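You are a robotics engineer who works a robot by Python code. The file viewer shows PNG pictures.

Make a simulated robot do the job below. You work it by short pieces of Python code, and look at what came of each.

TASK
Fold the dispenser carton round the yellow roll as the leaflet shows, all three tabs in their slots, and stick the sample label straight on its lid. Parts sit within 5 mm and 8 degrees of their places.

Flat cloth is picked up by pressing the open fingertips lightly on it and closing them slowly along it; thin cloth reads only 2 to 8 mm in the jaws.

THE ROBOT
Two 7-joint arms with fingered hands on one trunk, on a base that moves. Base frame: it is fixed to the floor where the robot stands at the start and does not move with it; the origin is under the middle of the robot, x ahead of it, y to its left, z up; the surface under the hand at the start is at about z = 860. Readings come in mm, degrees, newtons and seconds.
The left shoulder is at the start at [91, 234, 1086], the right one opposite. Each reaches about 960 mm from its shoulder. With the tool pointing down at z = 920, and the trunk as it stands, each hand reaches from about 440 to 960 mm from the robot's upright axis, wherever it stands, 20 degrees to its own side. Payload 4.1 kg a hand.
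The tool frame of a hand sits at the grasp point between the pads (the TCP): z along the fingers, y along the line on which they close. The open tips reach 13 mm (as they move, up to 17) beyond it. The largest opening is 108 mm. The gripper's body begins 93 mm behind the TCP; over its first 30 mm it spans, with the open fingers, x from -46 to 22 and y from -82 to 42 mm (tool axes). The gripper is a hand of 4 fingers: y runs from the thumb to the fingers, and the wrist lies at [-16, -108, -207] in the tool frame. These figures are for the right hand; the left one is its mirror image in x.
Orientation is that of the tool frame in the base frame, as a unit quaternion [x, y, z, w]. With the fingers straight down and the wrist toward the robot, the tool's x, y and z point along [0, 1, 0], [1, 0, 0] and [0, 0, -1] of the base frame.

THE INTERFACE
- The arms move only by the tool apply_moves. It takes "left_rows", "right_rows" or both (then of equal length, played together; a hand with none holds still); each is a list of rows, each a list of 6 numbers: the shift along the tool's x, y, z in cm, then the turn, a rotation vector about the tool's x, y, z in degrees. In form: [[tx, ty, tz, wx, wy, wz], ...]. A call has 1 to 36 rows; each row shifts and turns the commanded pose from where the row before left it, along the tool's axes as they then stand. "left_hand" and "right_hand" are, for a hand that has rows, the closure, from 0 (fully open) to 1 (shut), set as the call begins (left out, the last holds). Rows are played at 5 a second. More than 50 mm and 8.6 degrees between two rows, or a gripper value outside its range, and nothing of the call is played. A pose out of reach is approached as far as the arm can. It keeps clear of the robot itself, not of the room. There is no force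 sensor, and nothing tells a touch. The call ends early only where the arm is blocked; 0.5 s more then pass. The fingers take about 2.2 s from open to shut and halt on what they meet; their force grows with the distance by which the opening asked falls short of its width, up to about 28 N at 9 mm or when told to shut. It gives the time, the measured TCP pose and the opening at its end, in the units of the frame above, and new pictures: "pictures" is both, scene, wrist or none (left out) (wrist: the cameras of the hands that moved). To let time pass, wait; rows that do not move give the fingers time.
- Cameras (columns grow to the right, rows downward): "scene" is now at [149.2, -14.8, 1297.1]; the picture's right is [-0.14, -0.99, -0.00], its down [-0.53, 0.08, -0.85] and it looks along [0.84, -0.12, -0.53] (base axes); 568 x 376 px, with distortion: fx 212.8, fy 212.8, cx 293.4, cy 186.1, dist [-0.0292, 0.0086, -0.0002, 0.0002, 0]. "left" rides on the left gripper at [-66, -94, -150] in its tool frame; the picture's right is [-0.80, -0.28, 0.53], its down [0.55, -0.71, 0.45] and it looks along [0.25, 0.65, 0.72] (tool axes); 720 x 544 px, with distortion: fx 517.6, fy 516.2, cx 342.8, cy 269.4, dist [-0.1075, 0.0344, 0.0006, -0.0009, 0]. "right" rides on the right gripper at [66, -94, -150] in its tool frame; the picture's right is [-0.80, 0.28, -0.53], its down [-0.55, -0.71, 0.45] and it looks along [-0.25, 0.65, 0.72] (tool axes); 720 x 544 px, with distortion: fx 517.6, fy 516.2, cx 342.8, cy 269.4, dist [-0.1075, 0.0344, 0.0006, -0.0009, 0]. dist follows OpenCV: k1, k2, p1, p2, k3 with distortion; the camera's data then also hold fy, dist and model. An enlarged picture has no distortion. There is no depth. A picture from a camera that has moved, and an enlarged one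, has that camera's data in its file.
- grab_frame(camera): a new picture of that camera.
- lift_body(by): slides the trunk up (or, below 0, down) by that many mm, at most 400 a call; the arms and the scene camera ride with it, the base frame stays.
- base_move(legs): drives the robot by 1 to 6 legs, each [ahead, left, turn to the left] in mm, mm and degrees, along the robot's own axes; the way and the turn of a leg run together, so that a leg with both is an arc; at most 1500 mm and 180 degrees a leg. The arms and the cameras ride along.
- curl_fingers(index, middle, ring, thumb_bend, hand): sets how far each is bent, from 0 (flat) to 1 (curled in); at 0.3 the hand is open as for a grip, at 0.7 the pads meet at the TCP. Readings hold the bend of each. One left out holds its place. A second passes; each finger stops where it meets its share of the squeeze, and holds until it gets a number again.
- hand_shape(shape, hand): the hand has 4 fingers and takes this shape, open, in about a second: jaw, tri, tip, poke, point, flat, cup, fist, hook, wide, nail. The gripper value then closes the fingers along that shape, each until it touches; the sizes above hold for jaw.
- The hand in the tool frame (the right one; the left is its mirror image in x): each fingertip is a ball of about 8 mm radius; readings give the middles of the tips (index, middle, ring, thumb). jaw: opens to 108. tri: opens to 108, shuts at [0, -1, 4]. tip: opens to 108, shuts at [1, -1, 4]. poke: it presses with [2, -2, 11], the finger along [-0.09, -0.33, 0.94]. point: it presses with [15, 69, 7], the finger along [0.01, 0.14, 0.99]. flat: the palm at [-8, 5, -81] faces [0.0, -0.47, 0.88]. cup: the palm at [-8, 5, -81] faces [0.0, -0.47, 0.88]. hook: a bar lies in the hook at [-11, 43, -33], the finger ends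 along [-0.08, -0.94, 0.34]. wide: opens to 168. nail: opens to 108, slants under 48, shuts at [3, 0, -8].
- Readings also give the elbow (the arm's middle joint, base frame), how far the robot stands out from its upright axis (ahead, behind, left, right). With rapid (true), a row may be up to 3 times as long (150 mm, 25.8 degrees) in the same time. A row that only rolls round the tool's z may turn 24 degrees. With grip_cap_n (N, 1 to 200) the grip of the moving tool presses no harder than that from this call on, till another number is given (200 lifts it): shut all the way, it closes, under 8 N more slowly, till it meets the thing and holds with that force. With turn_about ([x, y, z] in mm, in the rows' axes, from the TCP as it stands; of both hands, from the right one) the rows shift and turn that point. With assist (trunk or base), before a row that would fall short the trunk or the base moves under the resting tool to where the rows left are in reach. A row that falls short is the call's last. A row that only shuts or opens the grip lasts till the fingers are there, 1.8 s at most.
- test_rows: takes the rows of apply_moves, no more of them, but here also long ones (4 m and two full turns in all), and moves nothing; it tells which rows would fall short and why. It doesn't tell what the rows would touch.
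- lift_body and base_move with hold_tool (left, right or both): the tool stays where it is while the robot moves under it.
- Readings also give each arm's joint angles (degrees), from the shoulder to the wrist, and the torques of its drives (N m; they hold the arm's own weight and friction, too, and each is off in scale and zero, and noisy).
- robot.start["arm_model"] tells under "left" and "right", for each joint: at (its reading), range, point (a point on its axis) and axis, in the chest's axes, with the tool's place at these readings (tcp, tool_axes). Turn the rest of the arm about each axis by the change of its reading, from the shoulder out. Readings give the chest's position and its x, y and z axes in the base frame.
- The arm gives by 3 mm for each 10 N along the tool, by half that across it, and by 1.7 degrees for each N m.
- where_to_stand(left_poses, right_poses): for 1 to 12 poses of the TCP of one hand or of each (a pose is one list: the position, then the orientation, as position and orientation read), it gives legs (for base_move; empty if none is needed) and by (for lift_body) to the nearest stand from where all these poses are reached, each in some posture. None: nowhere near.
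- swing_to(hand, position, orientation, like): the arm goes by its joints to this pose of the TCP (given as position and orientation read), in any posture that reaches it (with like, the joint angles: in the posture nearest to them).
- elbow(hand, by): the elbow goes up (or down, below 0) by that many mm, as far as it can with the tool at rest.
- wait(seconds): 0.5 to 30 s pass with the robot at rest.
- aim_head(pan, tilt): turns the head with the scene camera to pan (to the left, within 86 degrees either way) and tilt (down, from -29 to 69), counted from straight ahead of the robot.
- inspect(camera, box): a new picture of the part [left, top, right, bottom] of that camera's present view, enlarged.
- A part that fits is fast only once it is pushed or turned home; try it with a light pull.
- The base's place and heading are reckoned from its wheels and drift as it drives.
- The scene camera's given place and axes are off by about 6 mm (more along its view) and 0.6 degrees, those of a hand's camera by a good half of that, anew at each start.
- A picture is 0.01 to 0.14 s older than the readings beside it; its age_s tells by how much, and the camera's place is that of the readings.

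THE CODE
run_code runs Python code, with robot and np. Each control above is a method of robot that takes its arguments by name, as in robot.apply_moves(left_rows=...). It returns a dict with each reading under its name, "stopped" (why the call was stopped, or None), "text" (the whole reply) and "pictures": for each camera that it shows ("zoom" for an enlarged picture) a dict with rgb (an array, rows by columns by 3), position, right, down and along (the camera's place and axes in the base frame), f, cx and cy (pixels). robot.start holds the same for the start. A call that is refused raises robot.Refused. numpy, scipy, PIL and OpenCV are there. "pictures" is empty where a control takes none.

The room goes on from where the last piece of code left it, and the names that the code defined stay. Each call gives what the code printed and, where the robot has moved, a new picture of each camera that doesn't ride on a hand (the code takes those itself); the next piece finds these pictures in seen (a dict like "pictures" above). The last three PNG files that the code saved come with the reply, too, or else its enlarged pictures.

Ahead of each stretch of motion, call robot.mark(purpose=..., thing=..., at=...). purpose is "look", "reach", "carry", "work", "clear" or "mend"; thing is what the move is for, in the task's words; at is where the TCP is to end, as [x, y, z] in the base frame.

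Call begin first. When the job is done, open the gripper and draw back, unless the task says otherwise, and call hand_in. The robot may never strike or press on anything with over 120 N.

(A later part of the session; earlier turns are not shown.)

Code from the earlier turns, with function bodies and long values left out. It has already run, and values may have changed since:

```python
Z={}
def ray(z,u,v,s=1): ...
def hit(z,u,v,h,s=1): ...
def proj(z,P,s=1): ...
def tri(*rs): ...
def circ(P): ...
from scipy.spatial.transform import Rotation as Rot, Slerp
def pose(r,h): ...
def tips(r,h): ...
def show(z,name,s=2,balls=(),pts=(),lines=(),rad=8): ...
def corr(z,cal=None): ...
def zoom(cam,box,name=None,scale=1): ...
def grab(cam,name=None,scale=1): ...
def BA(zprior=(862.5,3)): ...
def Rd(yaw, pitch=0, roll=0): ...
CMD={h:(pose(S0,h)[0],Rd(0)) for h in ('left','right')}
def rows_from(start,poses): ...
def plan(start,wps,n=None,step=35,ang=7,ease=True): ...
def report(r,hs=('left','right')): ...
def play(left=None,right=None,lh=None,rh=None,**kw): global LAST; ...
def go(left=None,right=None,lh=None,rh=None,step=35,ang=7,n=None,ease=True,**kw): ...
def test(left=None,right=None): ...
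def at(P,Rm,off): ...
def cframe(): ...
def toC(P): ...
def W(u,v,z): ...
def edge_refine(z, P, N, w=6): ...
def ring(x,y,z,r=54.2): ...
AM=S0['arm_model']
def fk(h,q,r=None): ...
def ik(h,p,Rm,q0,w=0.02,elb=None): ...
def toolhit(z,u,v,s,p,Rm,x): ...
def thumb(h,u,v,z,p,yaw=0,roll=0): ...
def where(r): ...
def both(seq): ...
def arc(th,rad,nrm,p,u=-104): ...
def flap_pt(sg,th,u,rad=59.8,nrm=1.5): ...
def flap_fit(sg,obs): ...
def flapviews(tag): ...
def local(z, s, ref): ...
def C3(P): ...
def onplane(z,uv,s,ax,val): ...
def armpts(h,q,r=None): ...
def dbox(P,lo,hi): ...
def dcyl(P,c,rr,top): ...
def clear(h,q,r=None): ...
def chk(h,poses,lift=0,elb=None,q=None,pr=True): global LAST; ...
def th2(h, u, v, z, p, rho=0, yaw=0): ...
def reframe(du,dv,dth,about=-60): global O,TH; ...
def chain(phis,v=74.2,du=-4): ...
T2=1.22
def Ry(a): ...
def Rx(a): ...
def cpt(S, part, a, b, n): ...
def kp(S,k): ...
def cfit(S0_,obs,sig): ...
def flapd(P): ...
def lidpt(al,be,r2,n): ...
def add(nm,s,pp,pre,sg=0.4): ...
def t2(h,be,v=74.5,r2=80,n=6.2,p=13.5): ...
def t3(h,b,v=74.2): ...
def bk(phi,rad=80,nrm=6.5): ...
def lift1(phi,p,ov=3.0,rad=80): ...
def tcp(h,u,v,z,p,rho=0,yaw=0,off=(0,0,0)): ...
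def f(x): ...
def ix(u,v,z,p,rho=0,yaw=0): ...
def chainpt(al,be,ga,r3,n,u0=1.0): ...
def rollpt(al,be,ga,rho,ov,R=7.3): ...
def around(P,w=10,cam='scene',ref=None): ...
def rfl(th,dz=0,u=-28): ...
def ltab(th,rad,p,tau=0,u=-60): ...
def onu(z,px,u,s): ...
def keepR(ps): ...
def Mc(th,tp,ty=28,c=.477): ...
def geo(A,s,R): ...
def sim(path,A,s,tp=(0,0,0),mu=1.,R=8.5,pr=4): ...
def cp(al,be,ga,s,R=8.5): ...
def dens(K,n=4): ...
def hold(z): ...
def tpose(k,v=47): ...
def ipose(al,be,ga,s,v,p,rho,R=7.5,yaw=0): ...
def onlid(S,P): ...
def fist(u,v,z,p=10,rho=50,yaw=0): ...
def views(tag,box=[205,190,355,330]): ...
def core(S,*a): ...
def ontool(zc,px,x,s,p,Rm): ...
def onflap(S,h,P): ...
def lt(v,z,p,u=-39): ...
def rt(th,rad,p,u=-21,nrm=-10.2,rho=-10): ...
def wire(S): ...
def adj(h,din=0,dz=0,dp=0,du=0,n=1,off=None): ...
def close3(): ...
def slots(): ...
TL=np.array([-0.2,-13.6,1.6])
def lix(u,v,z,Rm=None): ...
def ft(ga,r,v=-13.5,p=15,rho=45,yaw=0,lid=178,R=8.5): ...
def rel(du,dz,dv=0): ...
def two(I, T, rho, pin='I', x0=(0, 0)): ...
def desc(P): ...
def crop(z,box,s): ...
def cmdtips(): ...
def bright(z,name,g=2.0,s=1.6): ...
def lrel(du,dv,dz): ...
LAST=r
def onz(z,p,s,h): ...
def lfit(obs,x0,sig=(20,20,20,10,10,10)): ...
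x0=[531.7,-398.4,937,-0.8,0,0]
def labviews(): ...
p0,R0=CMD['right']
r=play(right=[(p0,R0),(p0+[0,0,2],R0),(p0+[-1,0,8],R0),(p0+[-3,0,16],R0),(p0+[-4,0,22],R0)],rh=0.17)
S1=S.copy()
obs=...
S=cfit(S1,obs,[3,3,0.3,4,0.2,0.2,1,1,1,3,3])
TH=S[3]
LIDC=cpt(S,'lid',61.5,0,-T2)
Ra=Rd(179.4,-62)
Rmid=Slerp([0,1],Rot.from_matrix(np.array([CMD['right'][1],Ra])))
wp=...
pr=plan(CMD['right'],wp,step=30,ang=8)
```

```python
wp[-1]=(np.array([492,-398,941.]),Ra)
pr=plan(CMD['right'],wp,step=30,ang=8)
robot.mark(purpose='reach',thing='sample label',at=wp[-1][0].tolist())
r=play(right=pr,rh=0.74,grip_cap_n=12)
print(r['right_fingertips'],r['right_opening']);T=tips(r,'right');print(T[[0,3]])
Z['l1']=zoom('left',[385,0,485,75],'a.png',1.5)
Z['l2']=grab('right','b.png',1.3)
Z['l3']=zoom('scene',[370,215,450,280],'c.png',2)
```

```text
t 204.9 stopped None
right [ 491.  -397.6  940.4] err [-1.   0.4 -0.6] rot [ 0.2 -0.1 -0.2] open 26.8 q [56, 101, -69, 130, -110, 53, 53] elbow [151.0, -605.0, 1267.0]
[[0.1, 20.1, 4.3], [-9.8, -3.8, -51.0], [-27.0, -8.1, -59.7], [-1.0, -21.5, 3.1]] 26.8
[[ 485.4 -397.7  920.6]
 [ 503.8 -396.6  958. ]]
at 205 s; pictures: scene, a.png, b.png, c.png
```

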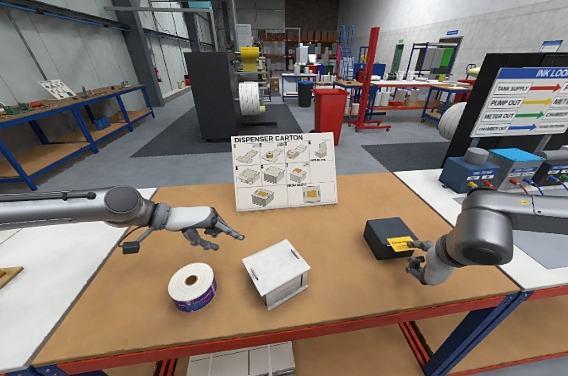

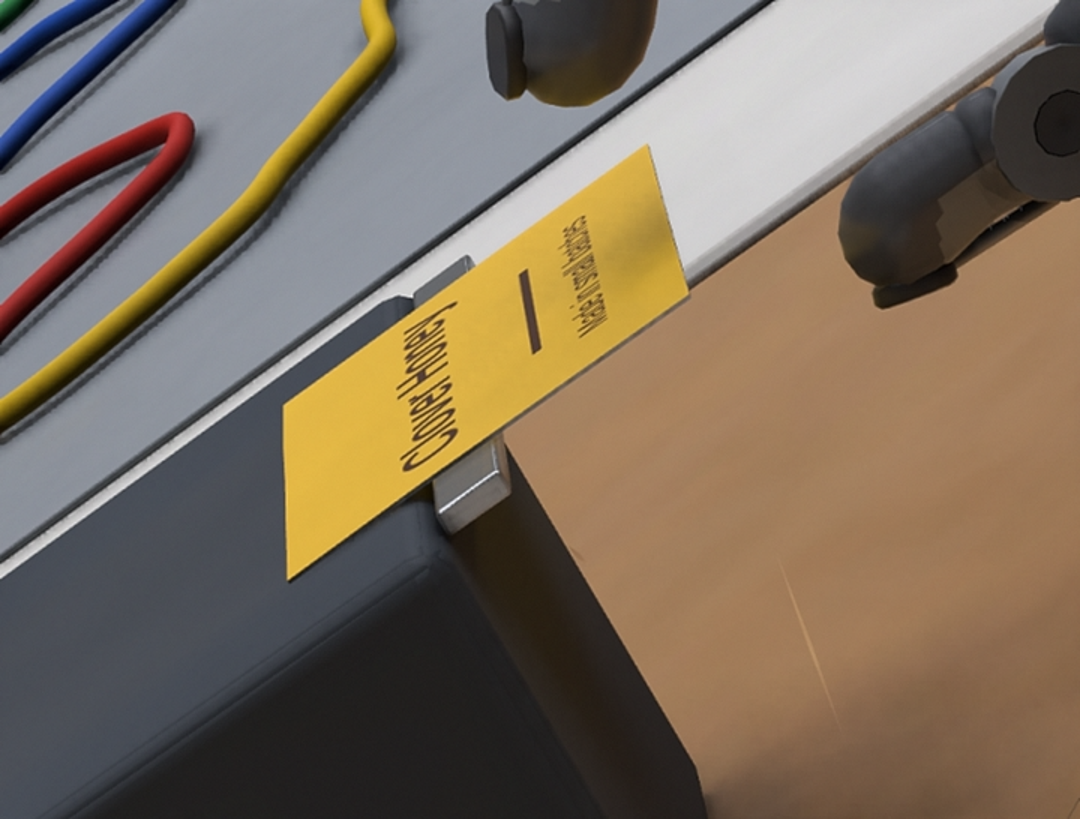

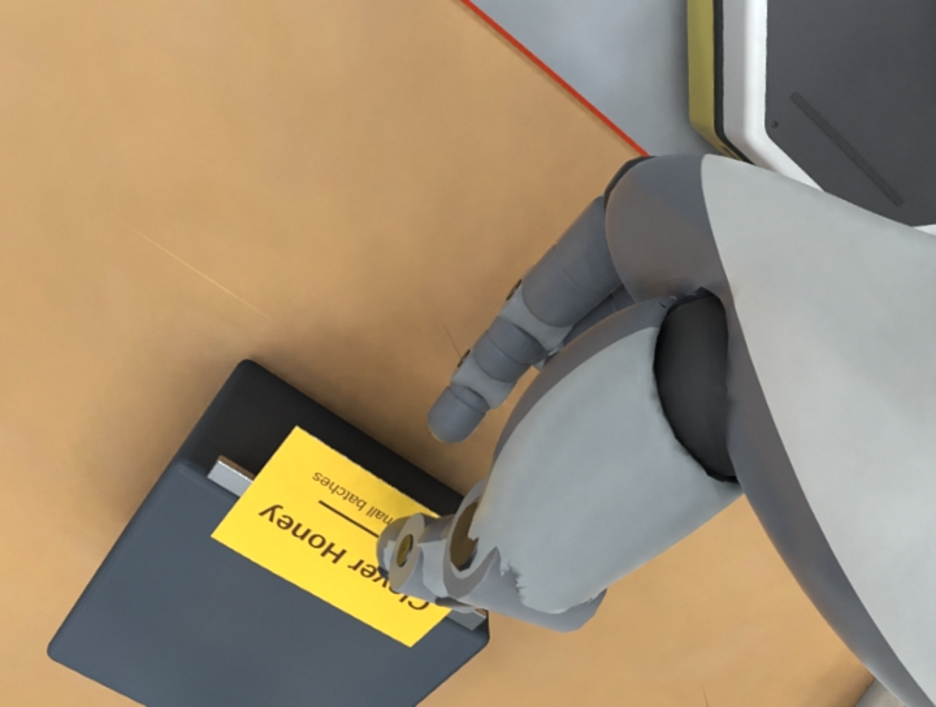

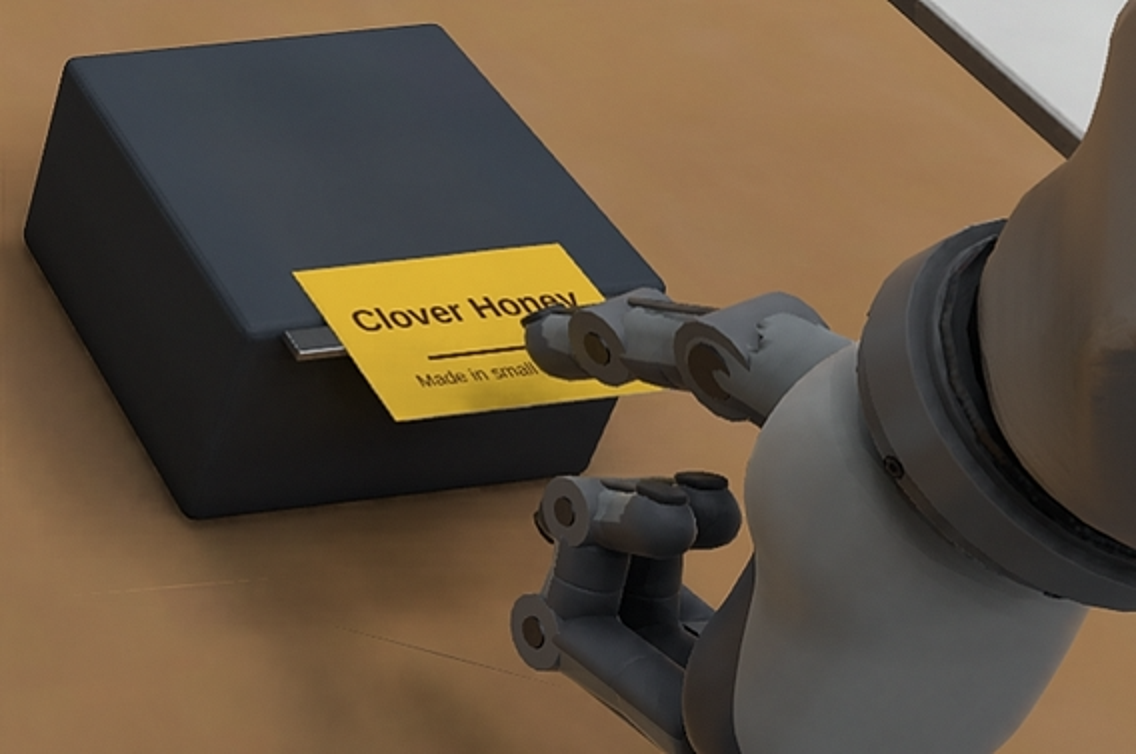

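```python
lfit([(Z['l2'],1.3,{'FR':(296,425),'RR':(210,536),'RL':(411,647),'bR':(320,502)})],x0,(20,20,20,10,.3,.3))
PIN=np.array([0,-1,3.5])
g=at([517,-398,940.5],Ra,PIN)
robot.mark(purpose='reach',thing='sample label',at=g[0].tolist())
r=go(right=[g],n=3)
r=play(right=[g],rh=1.0,grip_cap_n=12)
print(r['right_fingertips'],r['right_opening']);T=tips(r,'right');print(T[[0,3]])
Z['l1']=zoom('left',[385,0,485,75],'a.png',1.5)
Z['l2']=zoom('right',[150,280,450,544],'b.png',1.5)
Z['l3']=zoom('scene',[375,222,440,272],'c.png',2)
```

```text
label [ 528.7 -396.6  937.1   -0.7    0.    -0.1] rms mm 0.17
t 205.9 stopped None
right [ 513.7 -397.5  939.6] err [ 0.3  0.5 -1.7] rot [-0.  -0.2 -0.1] open 26.8 q [59, 98, -72, 126, -109, 54, 52] elbow [169.0, -604.0, 1264.0]
t 207.6 stopped None
right [ 513.3 -397.7  940.1] err [-0.1  0.3 -1.2] rot [-0.  -0.2 -0.1] open 0.1 q [59, 98, -71, 126, -109, 54, 52] elbow [169.0, -604.0, 1264.0]
[[2.3, 5.6, 4.4], [-8.7, -4.4, -54.0], [-27.0, -7.7, -62.4], [2.6, -6.0, 2.9]] 0.1
[[ 514.5 -400.   933.1]
 [ 518.7 -400.3  944. ]]
at 208 s; pictures: scene, a.png, b.png, c.png
```

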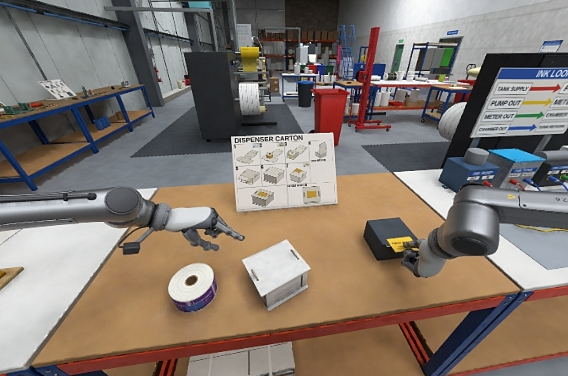

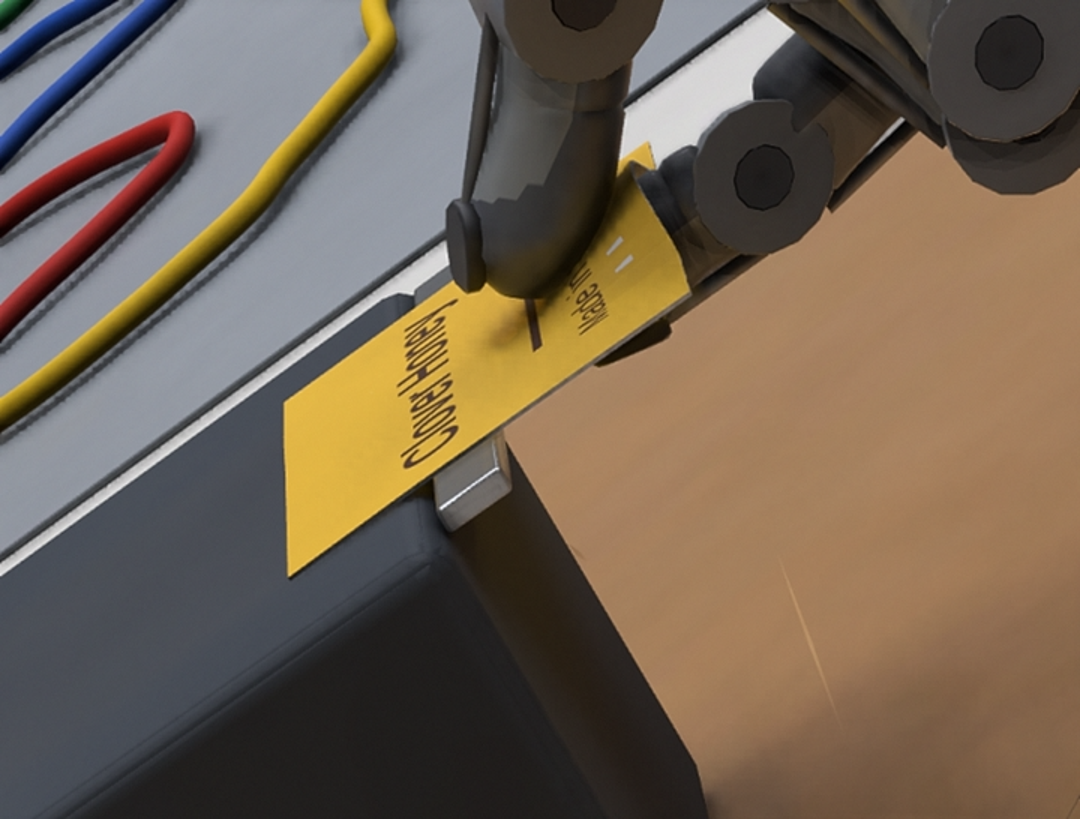

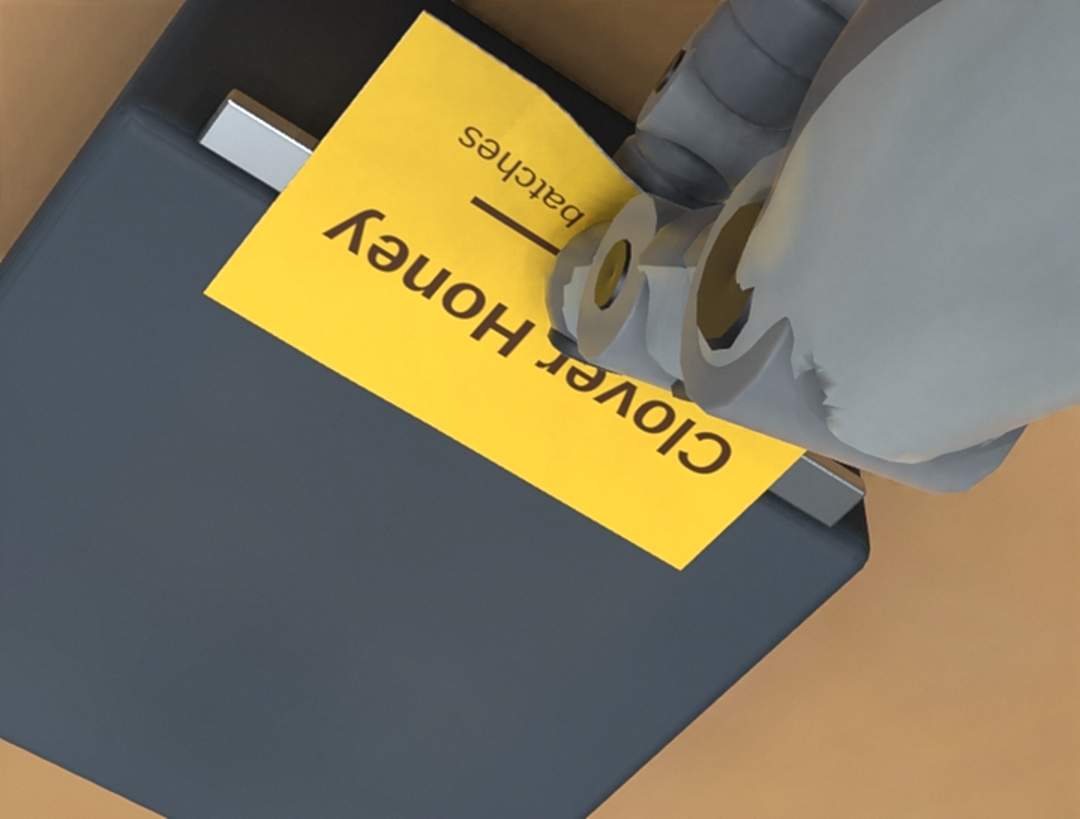

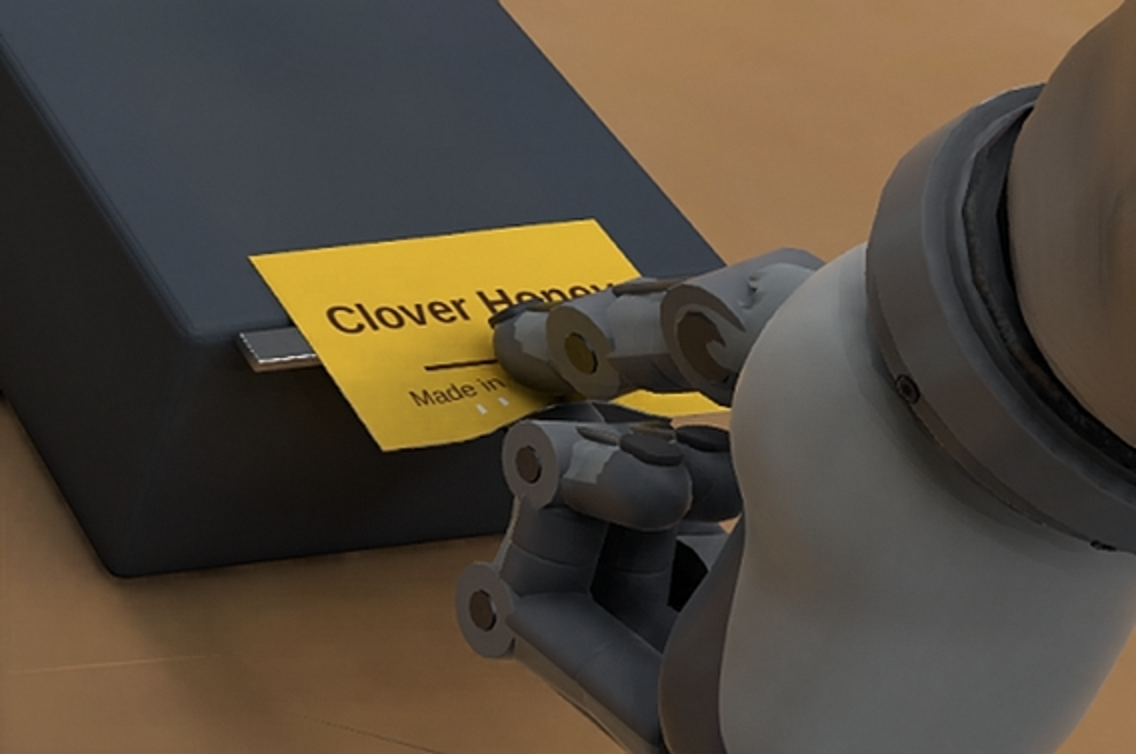

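```python
wp=[at([519.5,-398,948],Ra,PIN),at([523,-398,958],Ra,PIN),at([526,-398,968],Ra,PIN),at([522,-398,982],Ra,PIN)]
robot.mark(purpose='work',thing='sample label, peeled off its dispenser',at=wp[-1][0].tolist())
r=go(right=wp,step=5)
print(r['right_fingertips'],r['right_opening'])
Z['l1']=zoom('left',[365,0,485,90],'a.png',1.5)
Z['l2']=zoom('right',[150,280,450,544],'b.png',1.5)
Z['l3']=zoom('scene',[370,212,445,268],'c.png',2)
```

```text
t 210.3 stopped None
right [ 517.9 -398.7  979.8] err [-0.5 -0.7 -3. ] rot [-0.  -0.2 -0.1] open 0.1 q [62, 100, -69, 125, -102, 57, 48] elbow [158.0, -602.0, 1277.0]
[[-0.3, 16.1, 5.5], [-9.4, -3.8, -59.7], [-26.8, -5.3, -67.1], [2.5, -0.2, 0.6]] 0.1
at 211 s; pictures: scene, a.png, b.png, c.png
```

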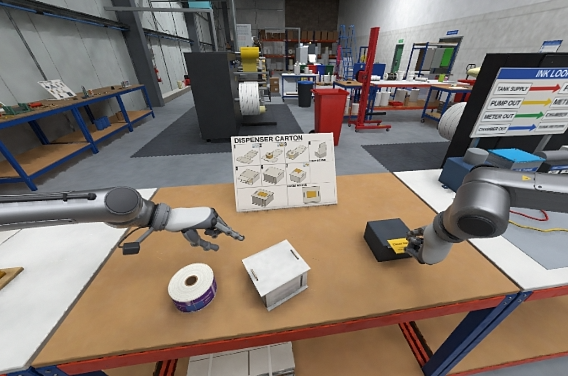

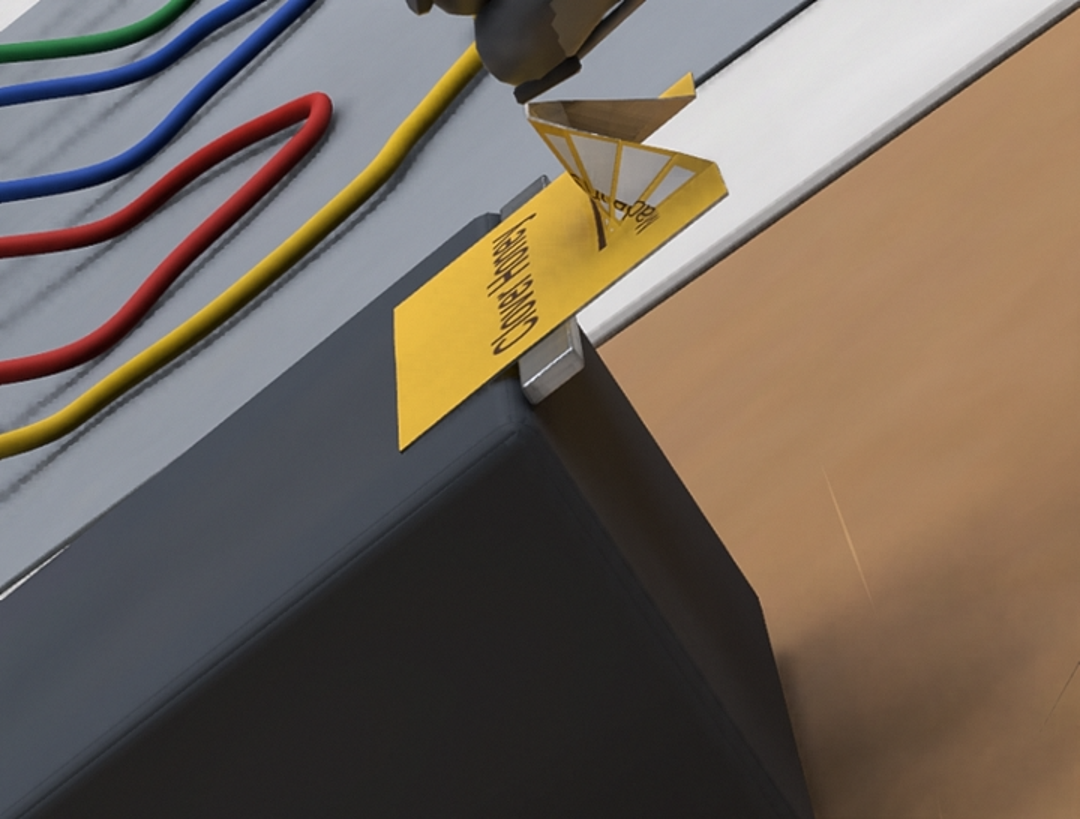

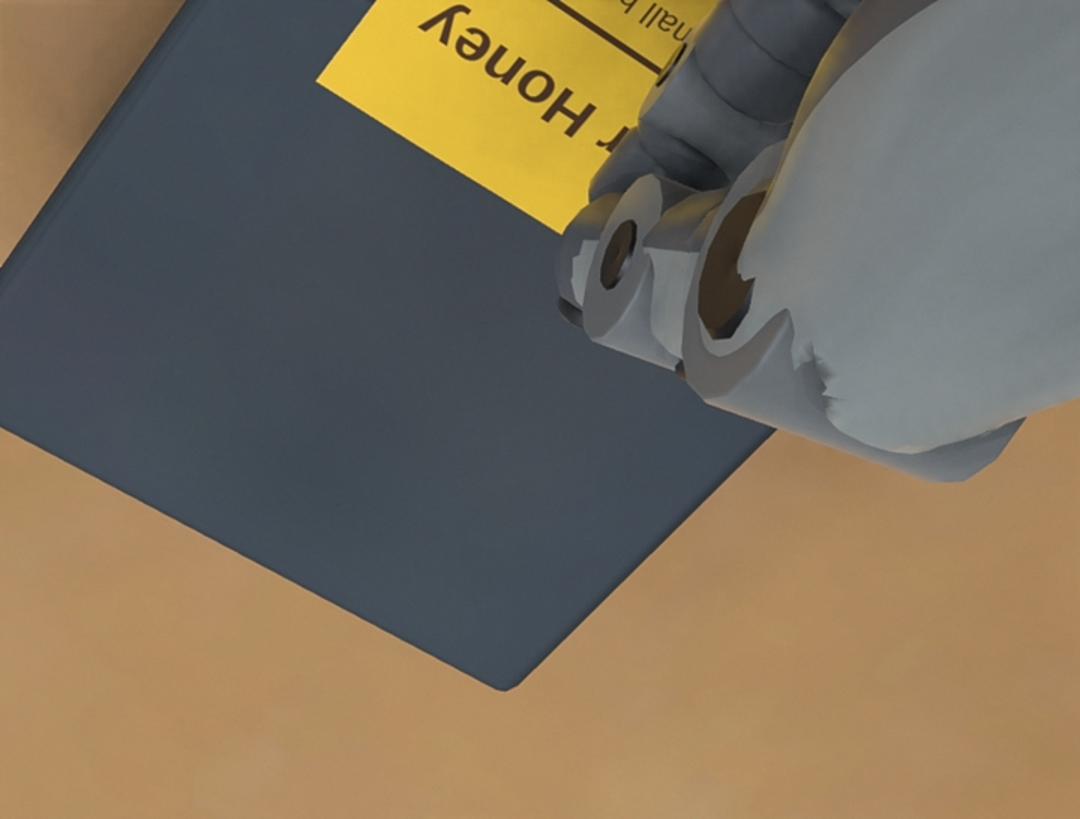

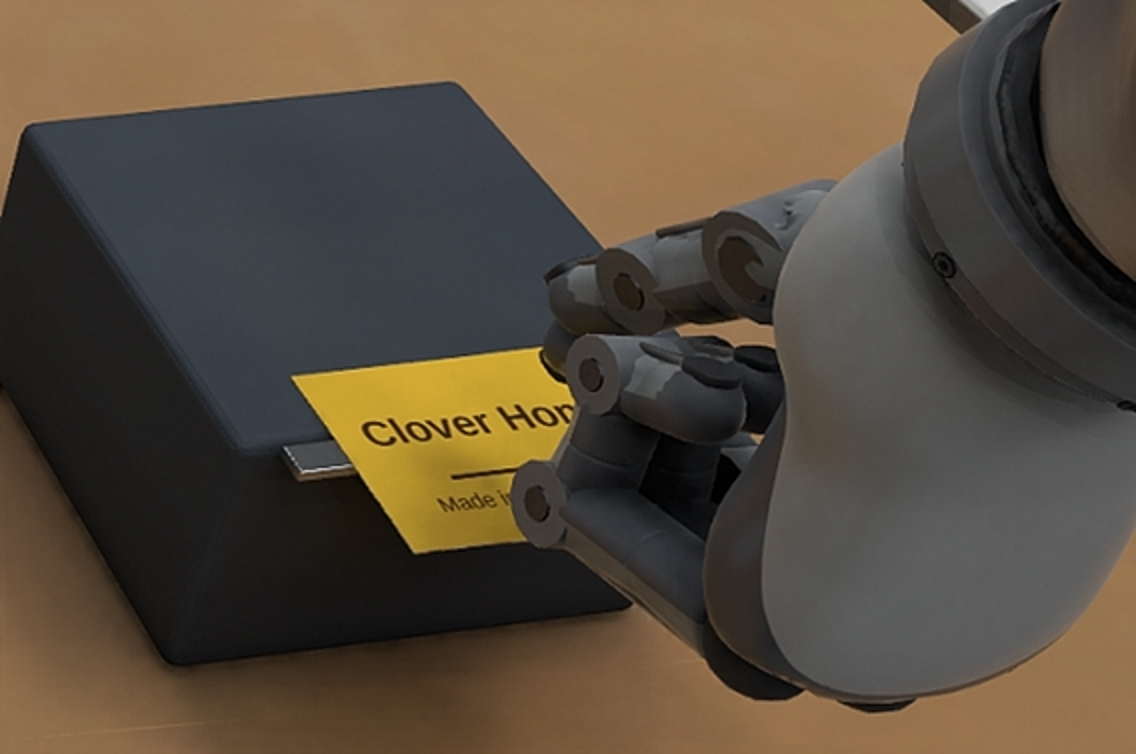

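```python
Z['l1']=zoom('left',[405,0,455,38],'a.png',1.6)
Z['l2']=zoom('right',[200,190,420,380],'b.png',1.6)
z1=corr(Z['l1']);print(tips(LAST,'right'))
print(LAST['right_joint torques'],LAST['right_bend'])
```

```text
[[ 515.2 -398.4  963. ]
 [ 467.  -389.  1011.2]
 [ 461.3 -371.6 1016. ]
 [ 518.5 -401.2  979.7]]
[17.93, 12.54, 10.87, -0.31, 0.46, -1.16, 0.33] [0.6, 0.98, 1.0, 0.73]
at 211 s; pictures: a.png, b.png
```

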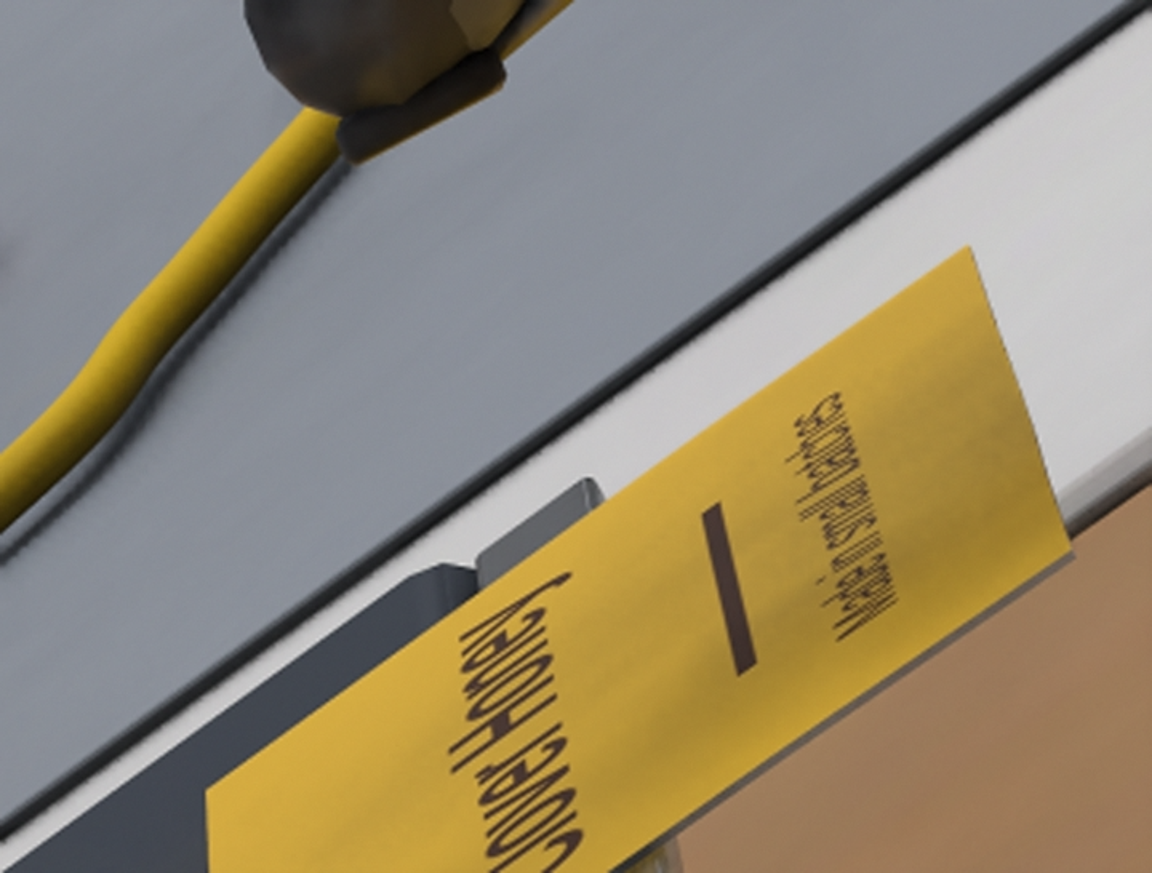

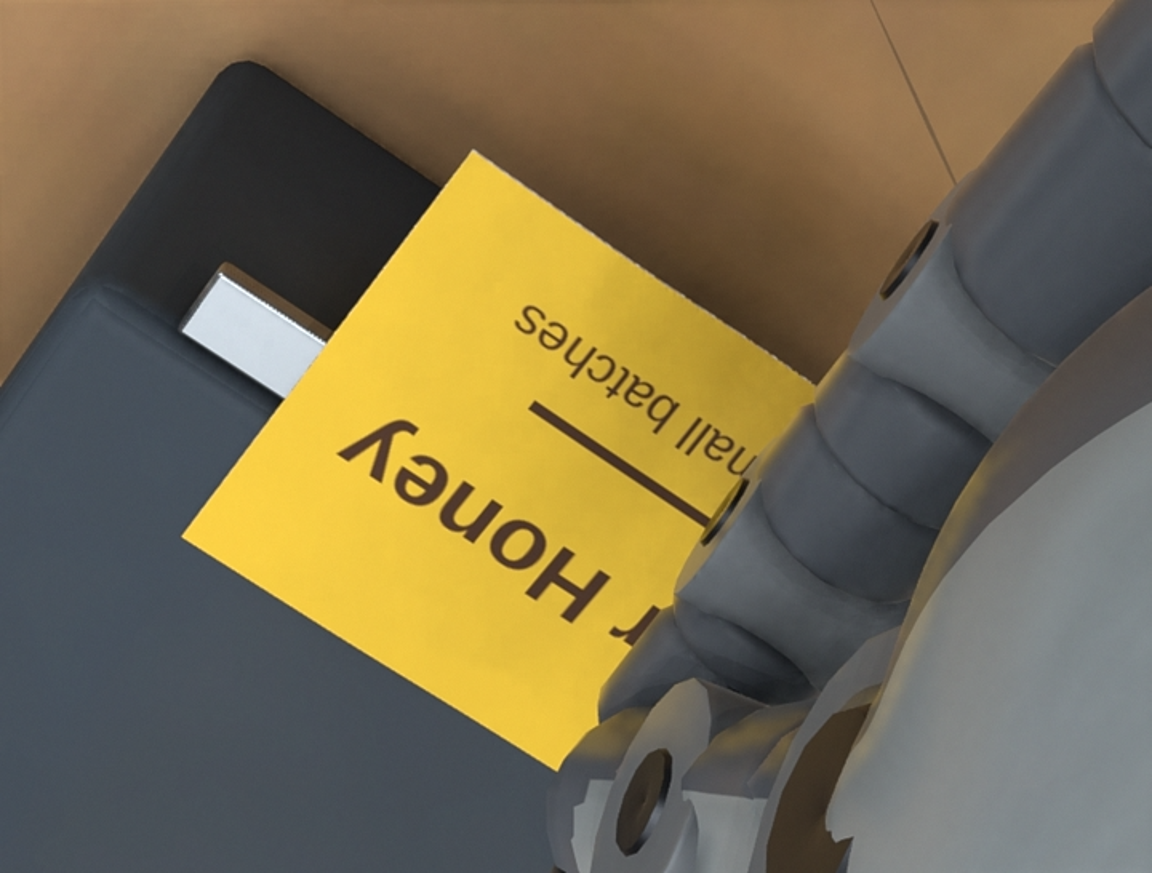

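```python
g=at([520.5,-397.5,940.5],Ra,PIN)
wp=[(np.array([499,-398,972.]),Ra),(np.array([493,-397.5,951.]),Ra),(np.array([501,-397.2,941.5]),Ra),(g[0]+[0,1,0],Ra)]
robot.mark(purpose='mend',thing='sample label',at=g[0].tolist())
r=go(right=wp,step=9,rh=0.74)
print(r['right_fingertips'])
r=play(right=[wp[-1]],rh=1.0,grip_cap_n=15)
print(r['right_fingertips'],r['right_opening']);T=tips(r,'right');print(T[[0,3]],r['right_joint torques'])
Z['l1']=zoom('left',[385,0,485,75],'a.png',1.5)
Z['l2']=zoom('right',[150,280,450,544],'b.png',1.5)
```

```text
t 213.1 stopped None
right [ 517.  -396.2  940.1] err [ 0.1  0.3 -1.2] rot [-0.  -0.2 -0.1] open 29.5 q [58, 98, -70, 125, -109, 54, 52] elbow [172.0, -602.0, 1258.0]
[[0.0, 21.0, 3.4], [-9.7, -3.6, -50.8], [-27.4, -8.3, -59.8], [-1.1, -22.9, 2.9]]
t 214.8 stopped None
right [ 516.5 -396.3  939.7] err [-0.4  0.2 -1.6] rot [-0. -0. -0.] open 0.2 q [58, 98, -70, 125, -109, 54, 52] elbow [172.0, -602.0, 1258.0]
[[1.0, 8.9, 4.4], [-9.2, -4.2, -51.3], [-26.8, -7.9, -60.4], [2.1, -5.5, 2.2]] 0.2
[[ 516.2 -397.3  929.8]
 [ 521.  -398.4  943.5]] [14.09, 12.89, 8.18, -1.02, 0.11, -0.32, 0.41]
at 215 s; pictures: scene, a.png, b.png
```

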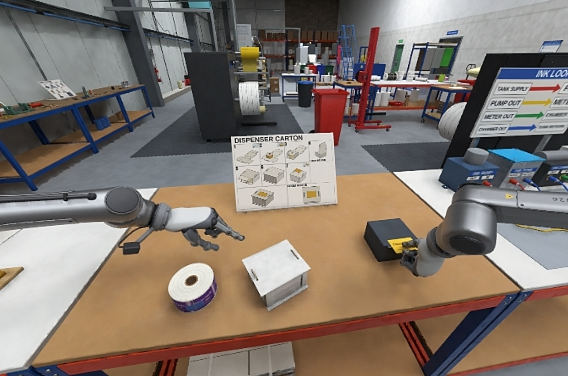

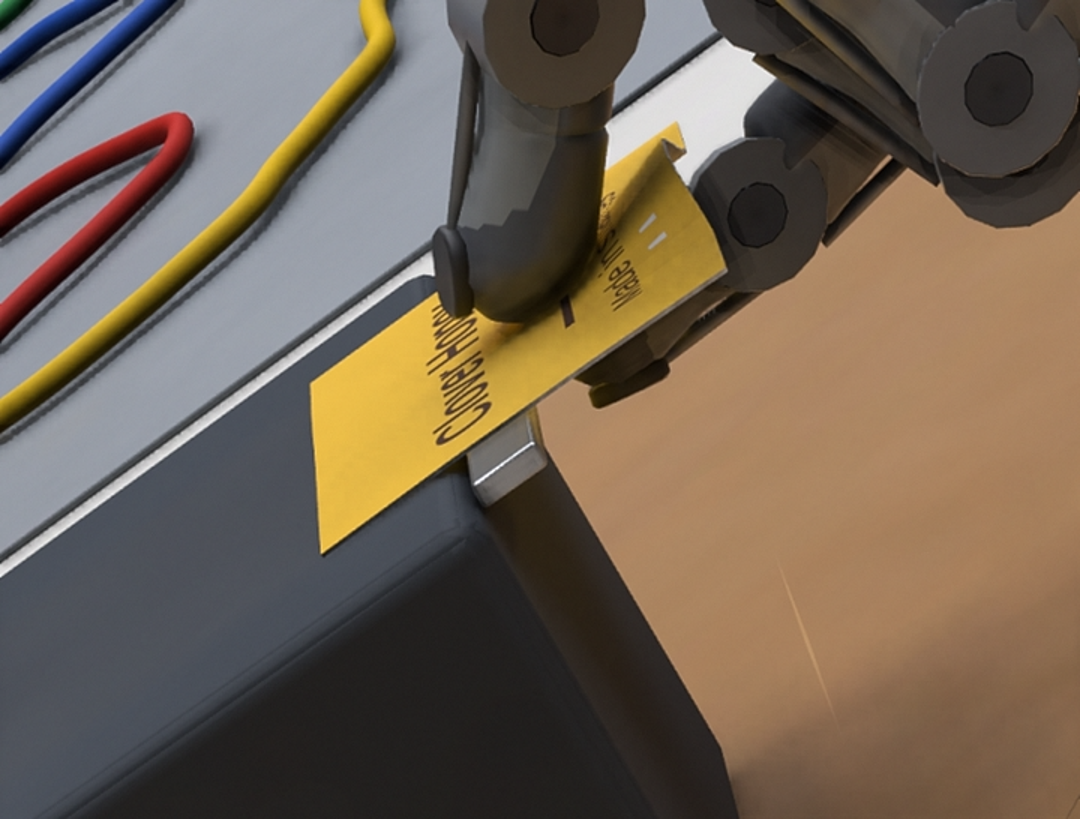

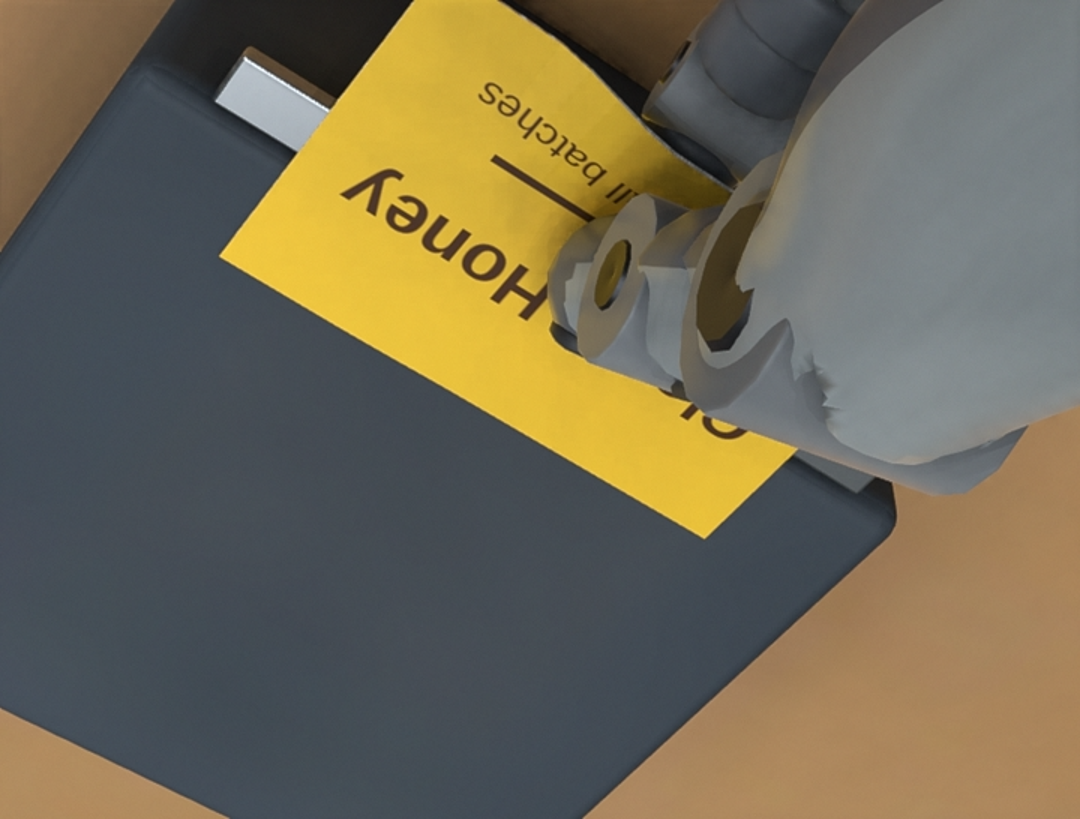

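```python
Z['d0']=grab('left');Z['s0']=zoom('scene',[355,205,445,275])
p0,R0=CMD['right']
d=np.array([-0.94,0,0.34])
robot.mark(purpose='work',thing='sample label, drawn off its dispenser',at=(p0+11*d).tolist())
r=play(right=[(p0+d*k,R0) for k in (2,5,8,11)])
print(r['right_fingertips'],r['right_opening']);T=tips(r,'right');print(T[[0,3]],r['right_joint torques'])
Z['l1']=zoom('left',[385,0,485,75],'a.png',1.5)
Z['l2']=zoom('right',[150,280,450,544],'b.png',1.5)
```

```text
t 216.1 stopped None
right [ 510.1 -396.3  941.9] err [ 3.5  0.2 -3.1] rot [ 0.1 -0.1  0. ] open 0.1 q [57, 99, -70, 127, -109, 54, 52] elbow [167.0, -607.0, 1261.0]
[[1.8, 6.5, 4.9], [-9.1, -1.9, -62.7], [-26.8, -4.6, -71.1], [2.1, -2.7, 1.2]] 0.1
[[ 511.4 -398.1  933.9]
 [ 512.4 -398.4  943.7]] [15.01, 14.35, 8.35, 1.0, 1.11, 0.22, 0.46]
at 216 s; pictures: scene, a.png, b.png
```

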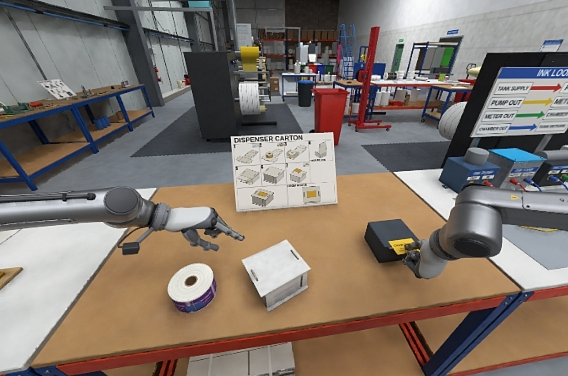

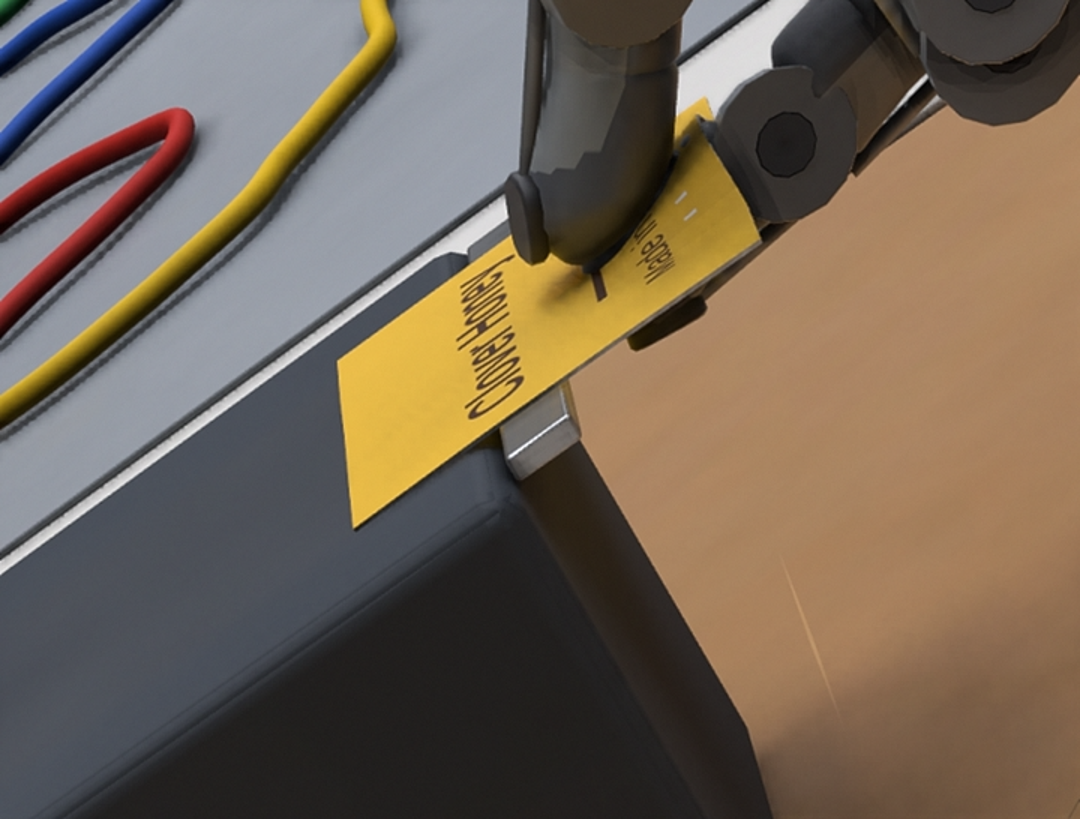

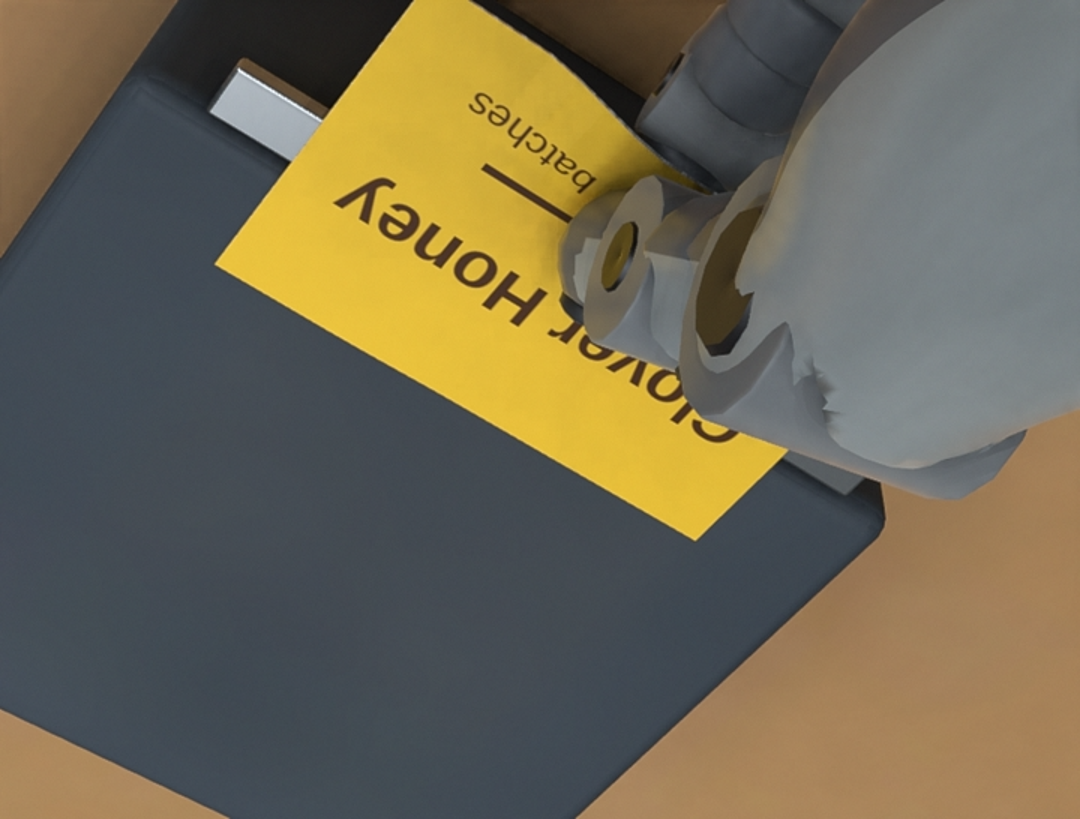

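```python
z1=corr(Z['l1']);z2=corr(Z['l2'])
x1=lfit([(Z['l2'],1.5,{'RR':(214,264),'RL':(696,541),'bR':(485,168)})],[524,-398,937,-0.8,0,0],(20,20,1,10,.3,.3))
print(LAST['left_fingertips'],LAST['left_bend'])
IX=np.array([-10.,62,4])
Rl=Rd(-75,16)
dn=at([574,-394,943.5],Rl,IX)
wl=[(np.array([575,-100,985.]),Rl),(dn[0]+[0,25,35],Rl),(dn[0]+[0,0,6],Rl)]
for nm,x in (('thumb',TL),('cam',[-66,-94,-150]),('mid',[9.5,23,-38]),('ring',[28,23,-41])): print(nm,dn[0]+Rl@np.array(x,float))
pl=plan(CMD['left'],wl,step=40);print(len(pl))
chk('left',pl[::3]+[dn]);test(left=pl+[dn,(dn[0]-[0,0,12],Rl)])
```

```text
label [ 520.4 -398.5  935.7   -0.2    0.1   -0.1] rms mm 0.15
[[-12.3, 59.2, 4.8], [9.5, -4.0, -51.0], [28.4, -7.4, -60.4], [-0.2, -13.5, 0.5]] [0.31, 0.93, 0.95, 0.63]
thumb [ 564.5 -320.6  925. ]
cam [ 470.1 -222.6 1048.5]
mid [ 580.1 -341.6  973.1]
ring [ 597.8 -336.   976. ]
14
left [575.  95. 973.] [ 90.  69. -95. 119. 130. -17. -41.] 0.0 elb 1278 [(136, 'hand', 'purple'), (143, 'cam', 'purple')]
left [575.   1. 982.] [ 109.   53. -113.  118.  139.   -1.  -36.] 0.0 elb 1356 [(152, 'hand', 'flap'), (154, 'hand', 'purple')]
left [ 575. -115.  985.] [ 119.   33. -118.  110.  149.    7.  -30.] 0.0 elb 1394 [(152, 'hand', 'roll'), (162, 'cam', 'roll')]
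left [ 570. -237.  978.] [ 123.   16. -117.   96.  155.    7.  -25.] 0.0 elb 1383 [(149, 'hand', 'flap'), (159, 'hand', 'roll')]
left [ 568. -319.  957.] [ 122.    3. -116.   82.  156.    5.  -21.] 0.0 elb 1348 [(120, 'hand', 'disp'), (121, 'hand', 'label')]
left [ 568. -333.  930.] [ 120.   -0. -117.   79.  155.    5.  -21.] 0.0 elb 1323 [(93, 'hand', 'label'), (94, 'hand', 'disp')]
every row is in reach
left fingertips at the last pose, as now bent (base frame): [[572.0, -391.0, 929.0], [574.0, -312.0, 966.0], [589.0, -301.0, 973.0], [566.0, -320.0, 913.0]]
at 216 s; pictures: scene
```

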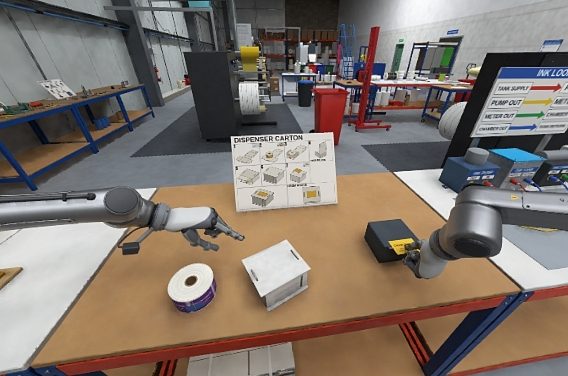

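```python
prs=(dn[0]-[0,0,9],Rl)
robot.mark(purpose='reach',thing='label dispenser, to hold it down',at=dn[0].tolist())
pl=plan(CMD['left'],wl,step=40)+[(dn[0]+[0,0,1],Rl),(dn[0]-[0,0,4],Rl),prs]
r=play(left=pl)
print(r['left_fingertips'],tips(r,'left')[[0,3]],r['left_joint torques']);print(r['right_fingertips'],r['right_position'])
Z['l1']=grab('left','a.png',1.3)
Z['l2']=grab('right','b.png',1.3)
```

```text
t 220.0 stopped None
left [ 569.8 -332.1  925. ] err [1.9 0.7 3.7] rot [-1.3 -0.1  0.1] open 60.5 q [121, 0, -120, 82, 145, 11, -9] elbow [403.0, 45.0, 1325.0]
[[-11.6, 60.4, 3.9], [9.5, -4.0, -51.0], [28.4, -7.4, -60.4], [0.5, -13.3, 1.6]] [[ 573.7 -391.9  939.2]
 [ 567.1 -320.2  919.5]] [14.53, 9.61, 4.6, -4.28, -0.75, -0.7, 0.04]
[[1.8, 6.5, 4.9], [-9.1, -1.9, -62.7], [-26.8, -4.6, -71.1], [2.6, -4.0, 0.8]] [509.6, -396.9, 941.3]
at 220 s; pictures: scene, a.png, b.png
```

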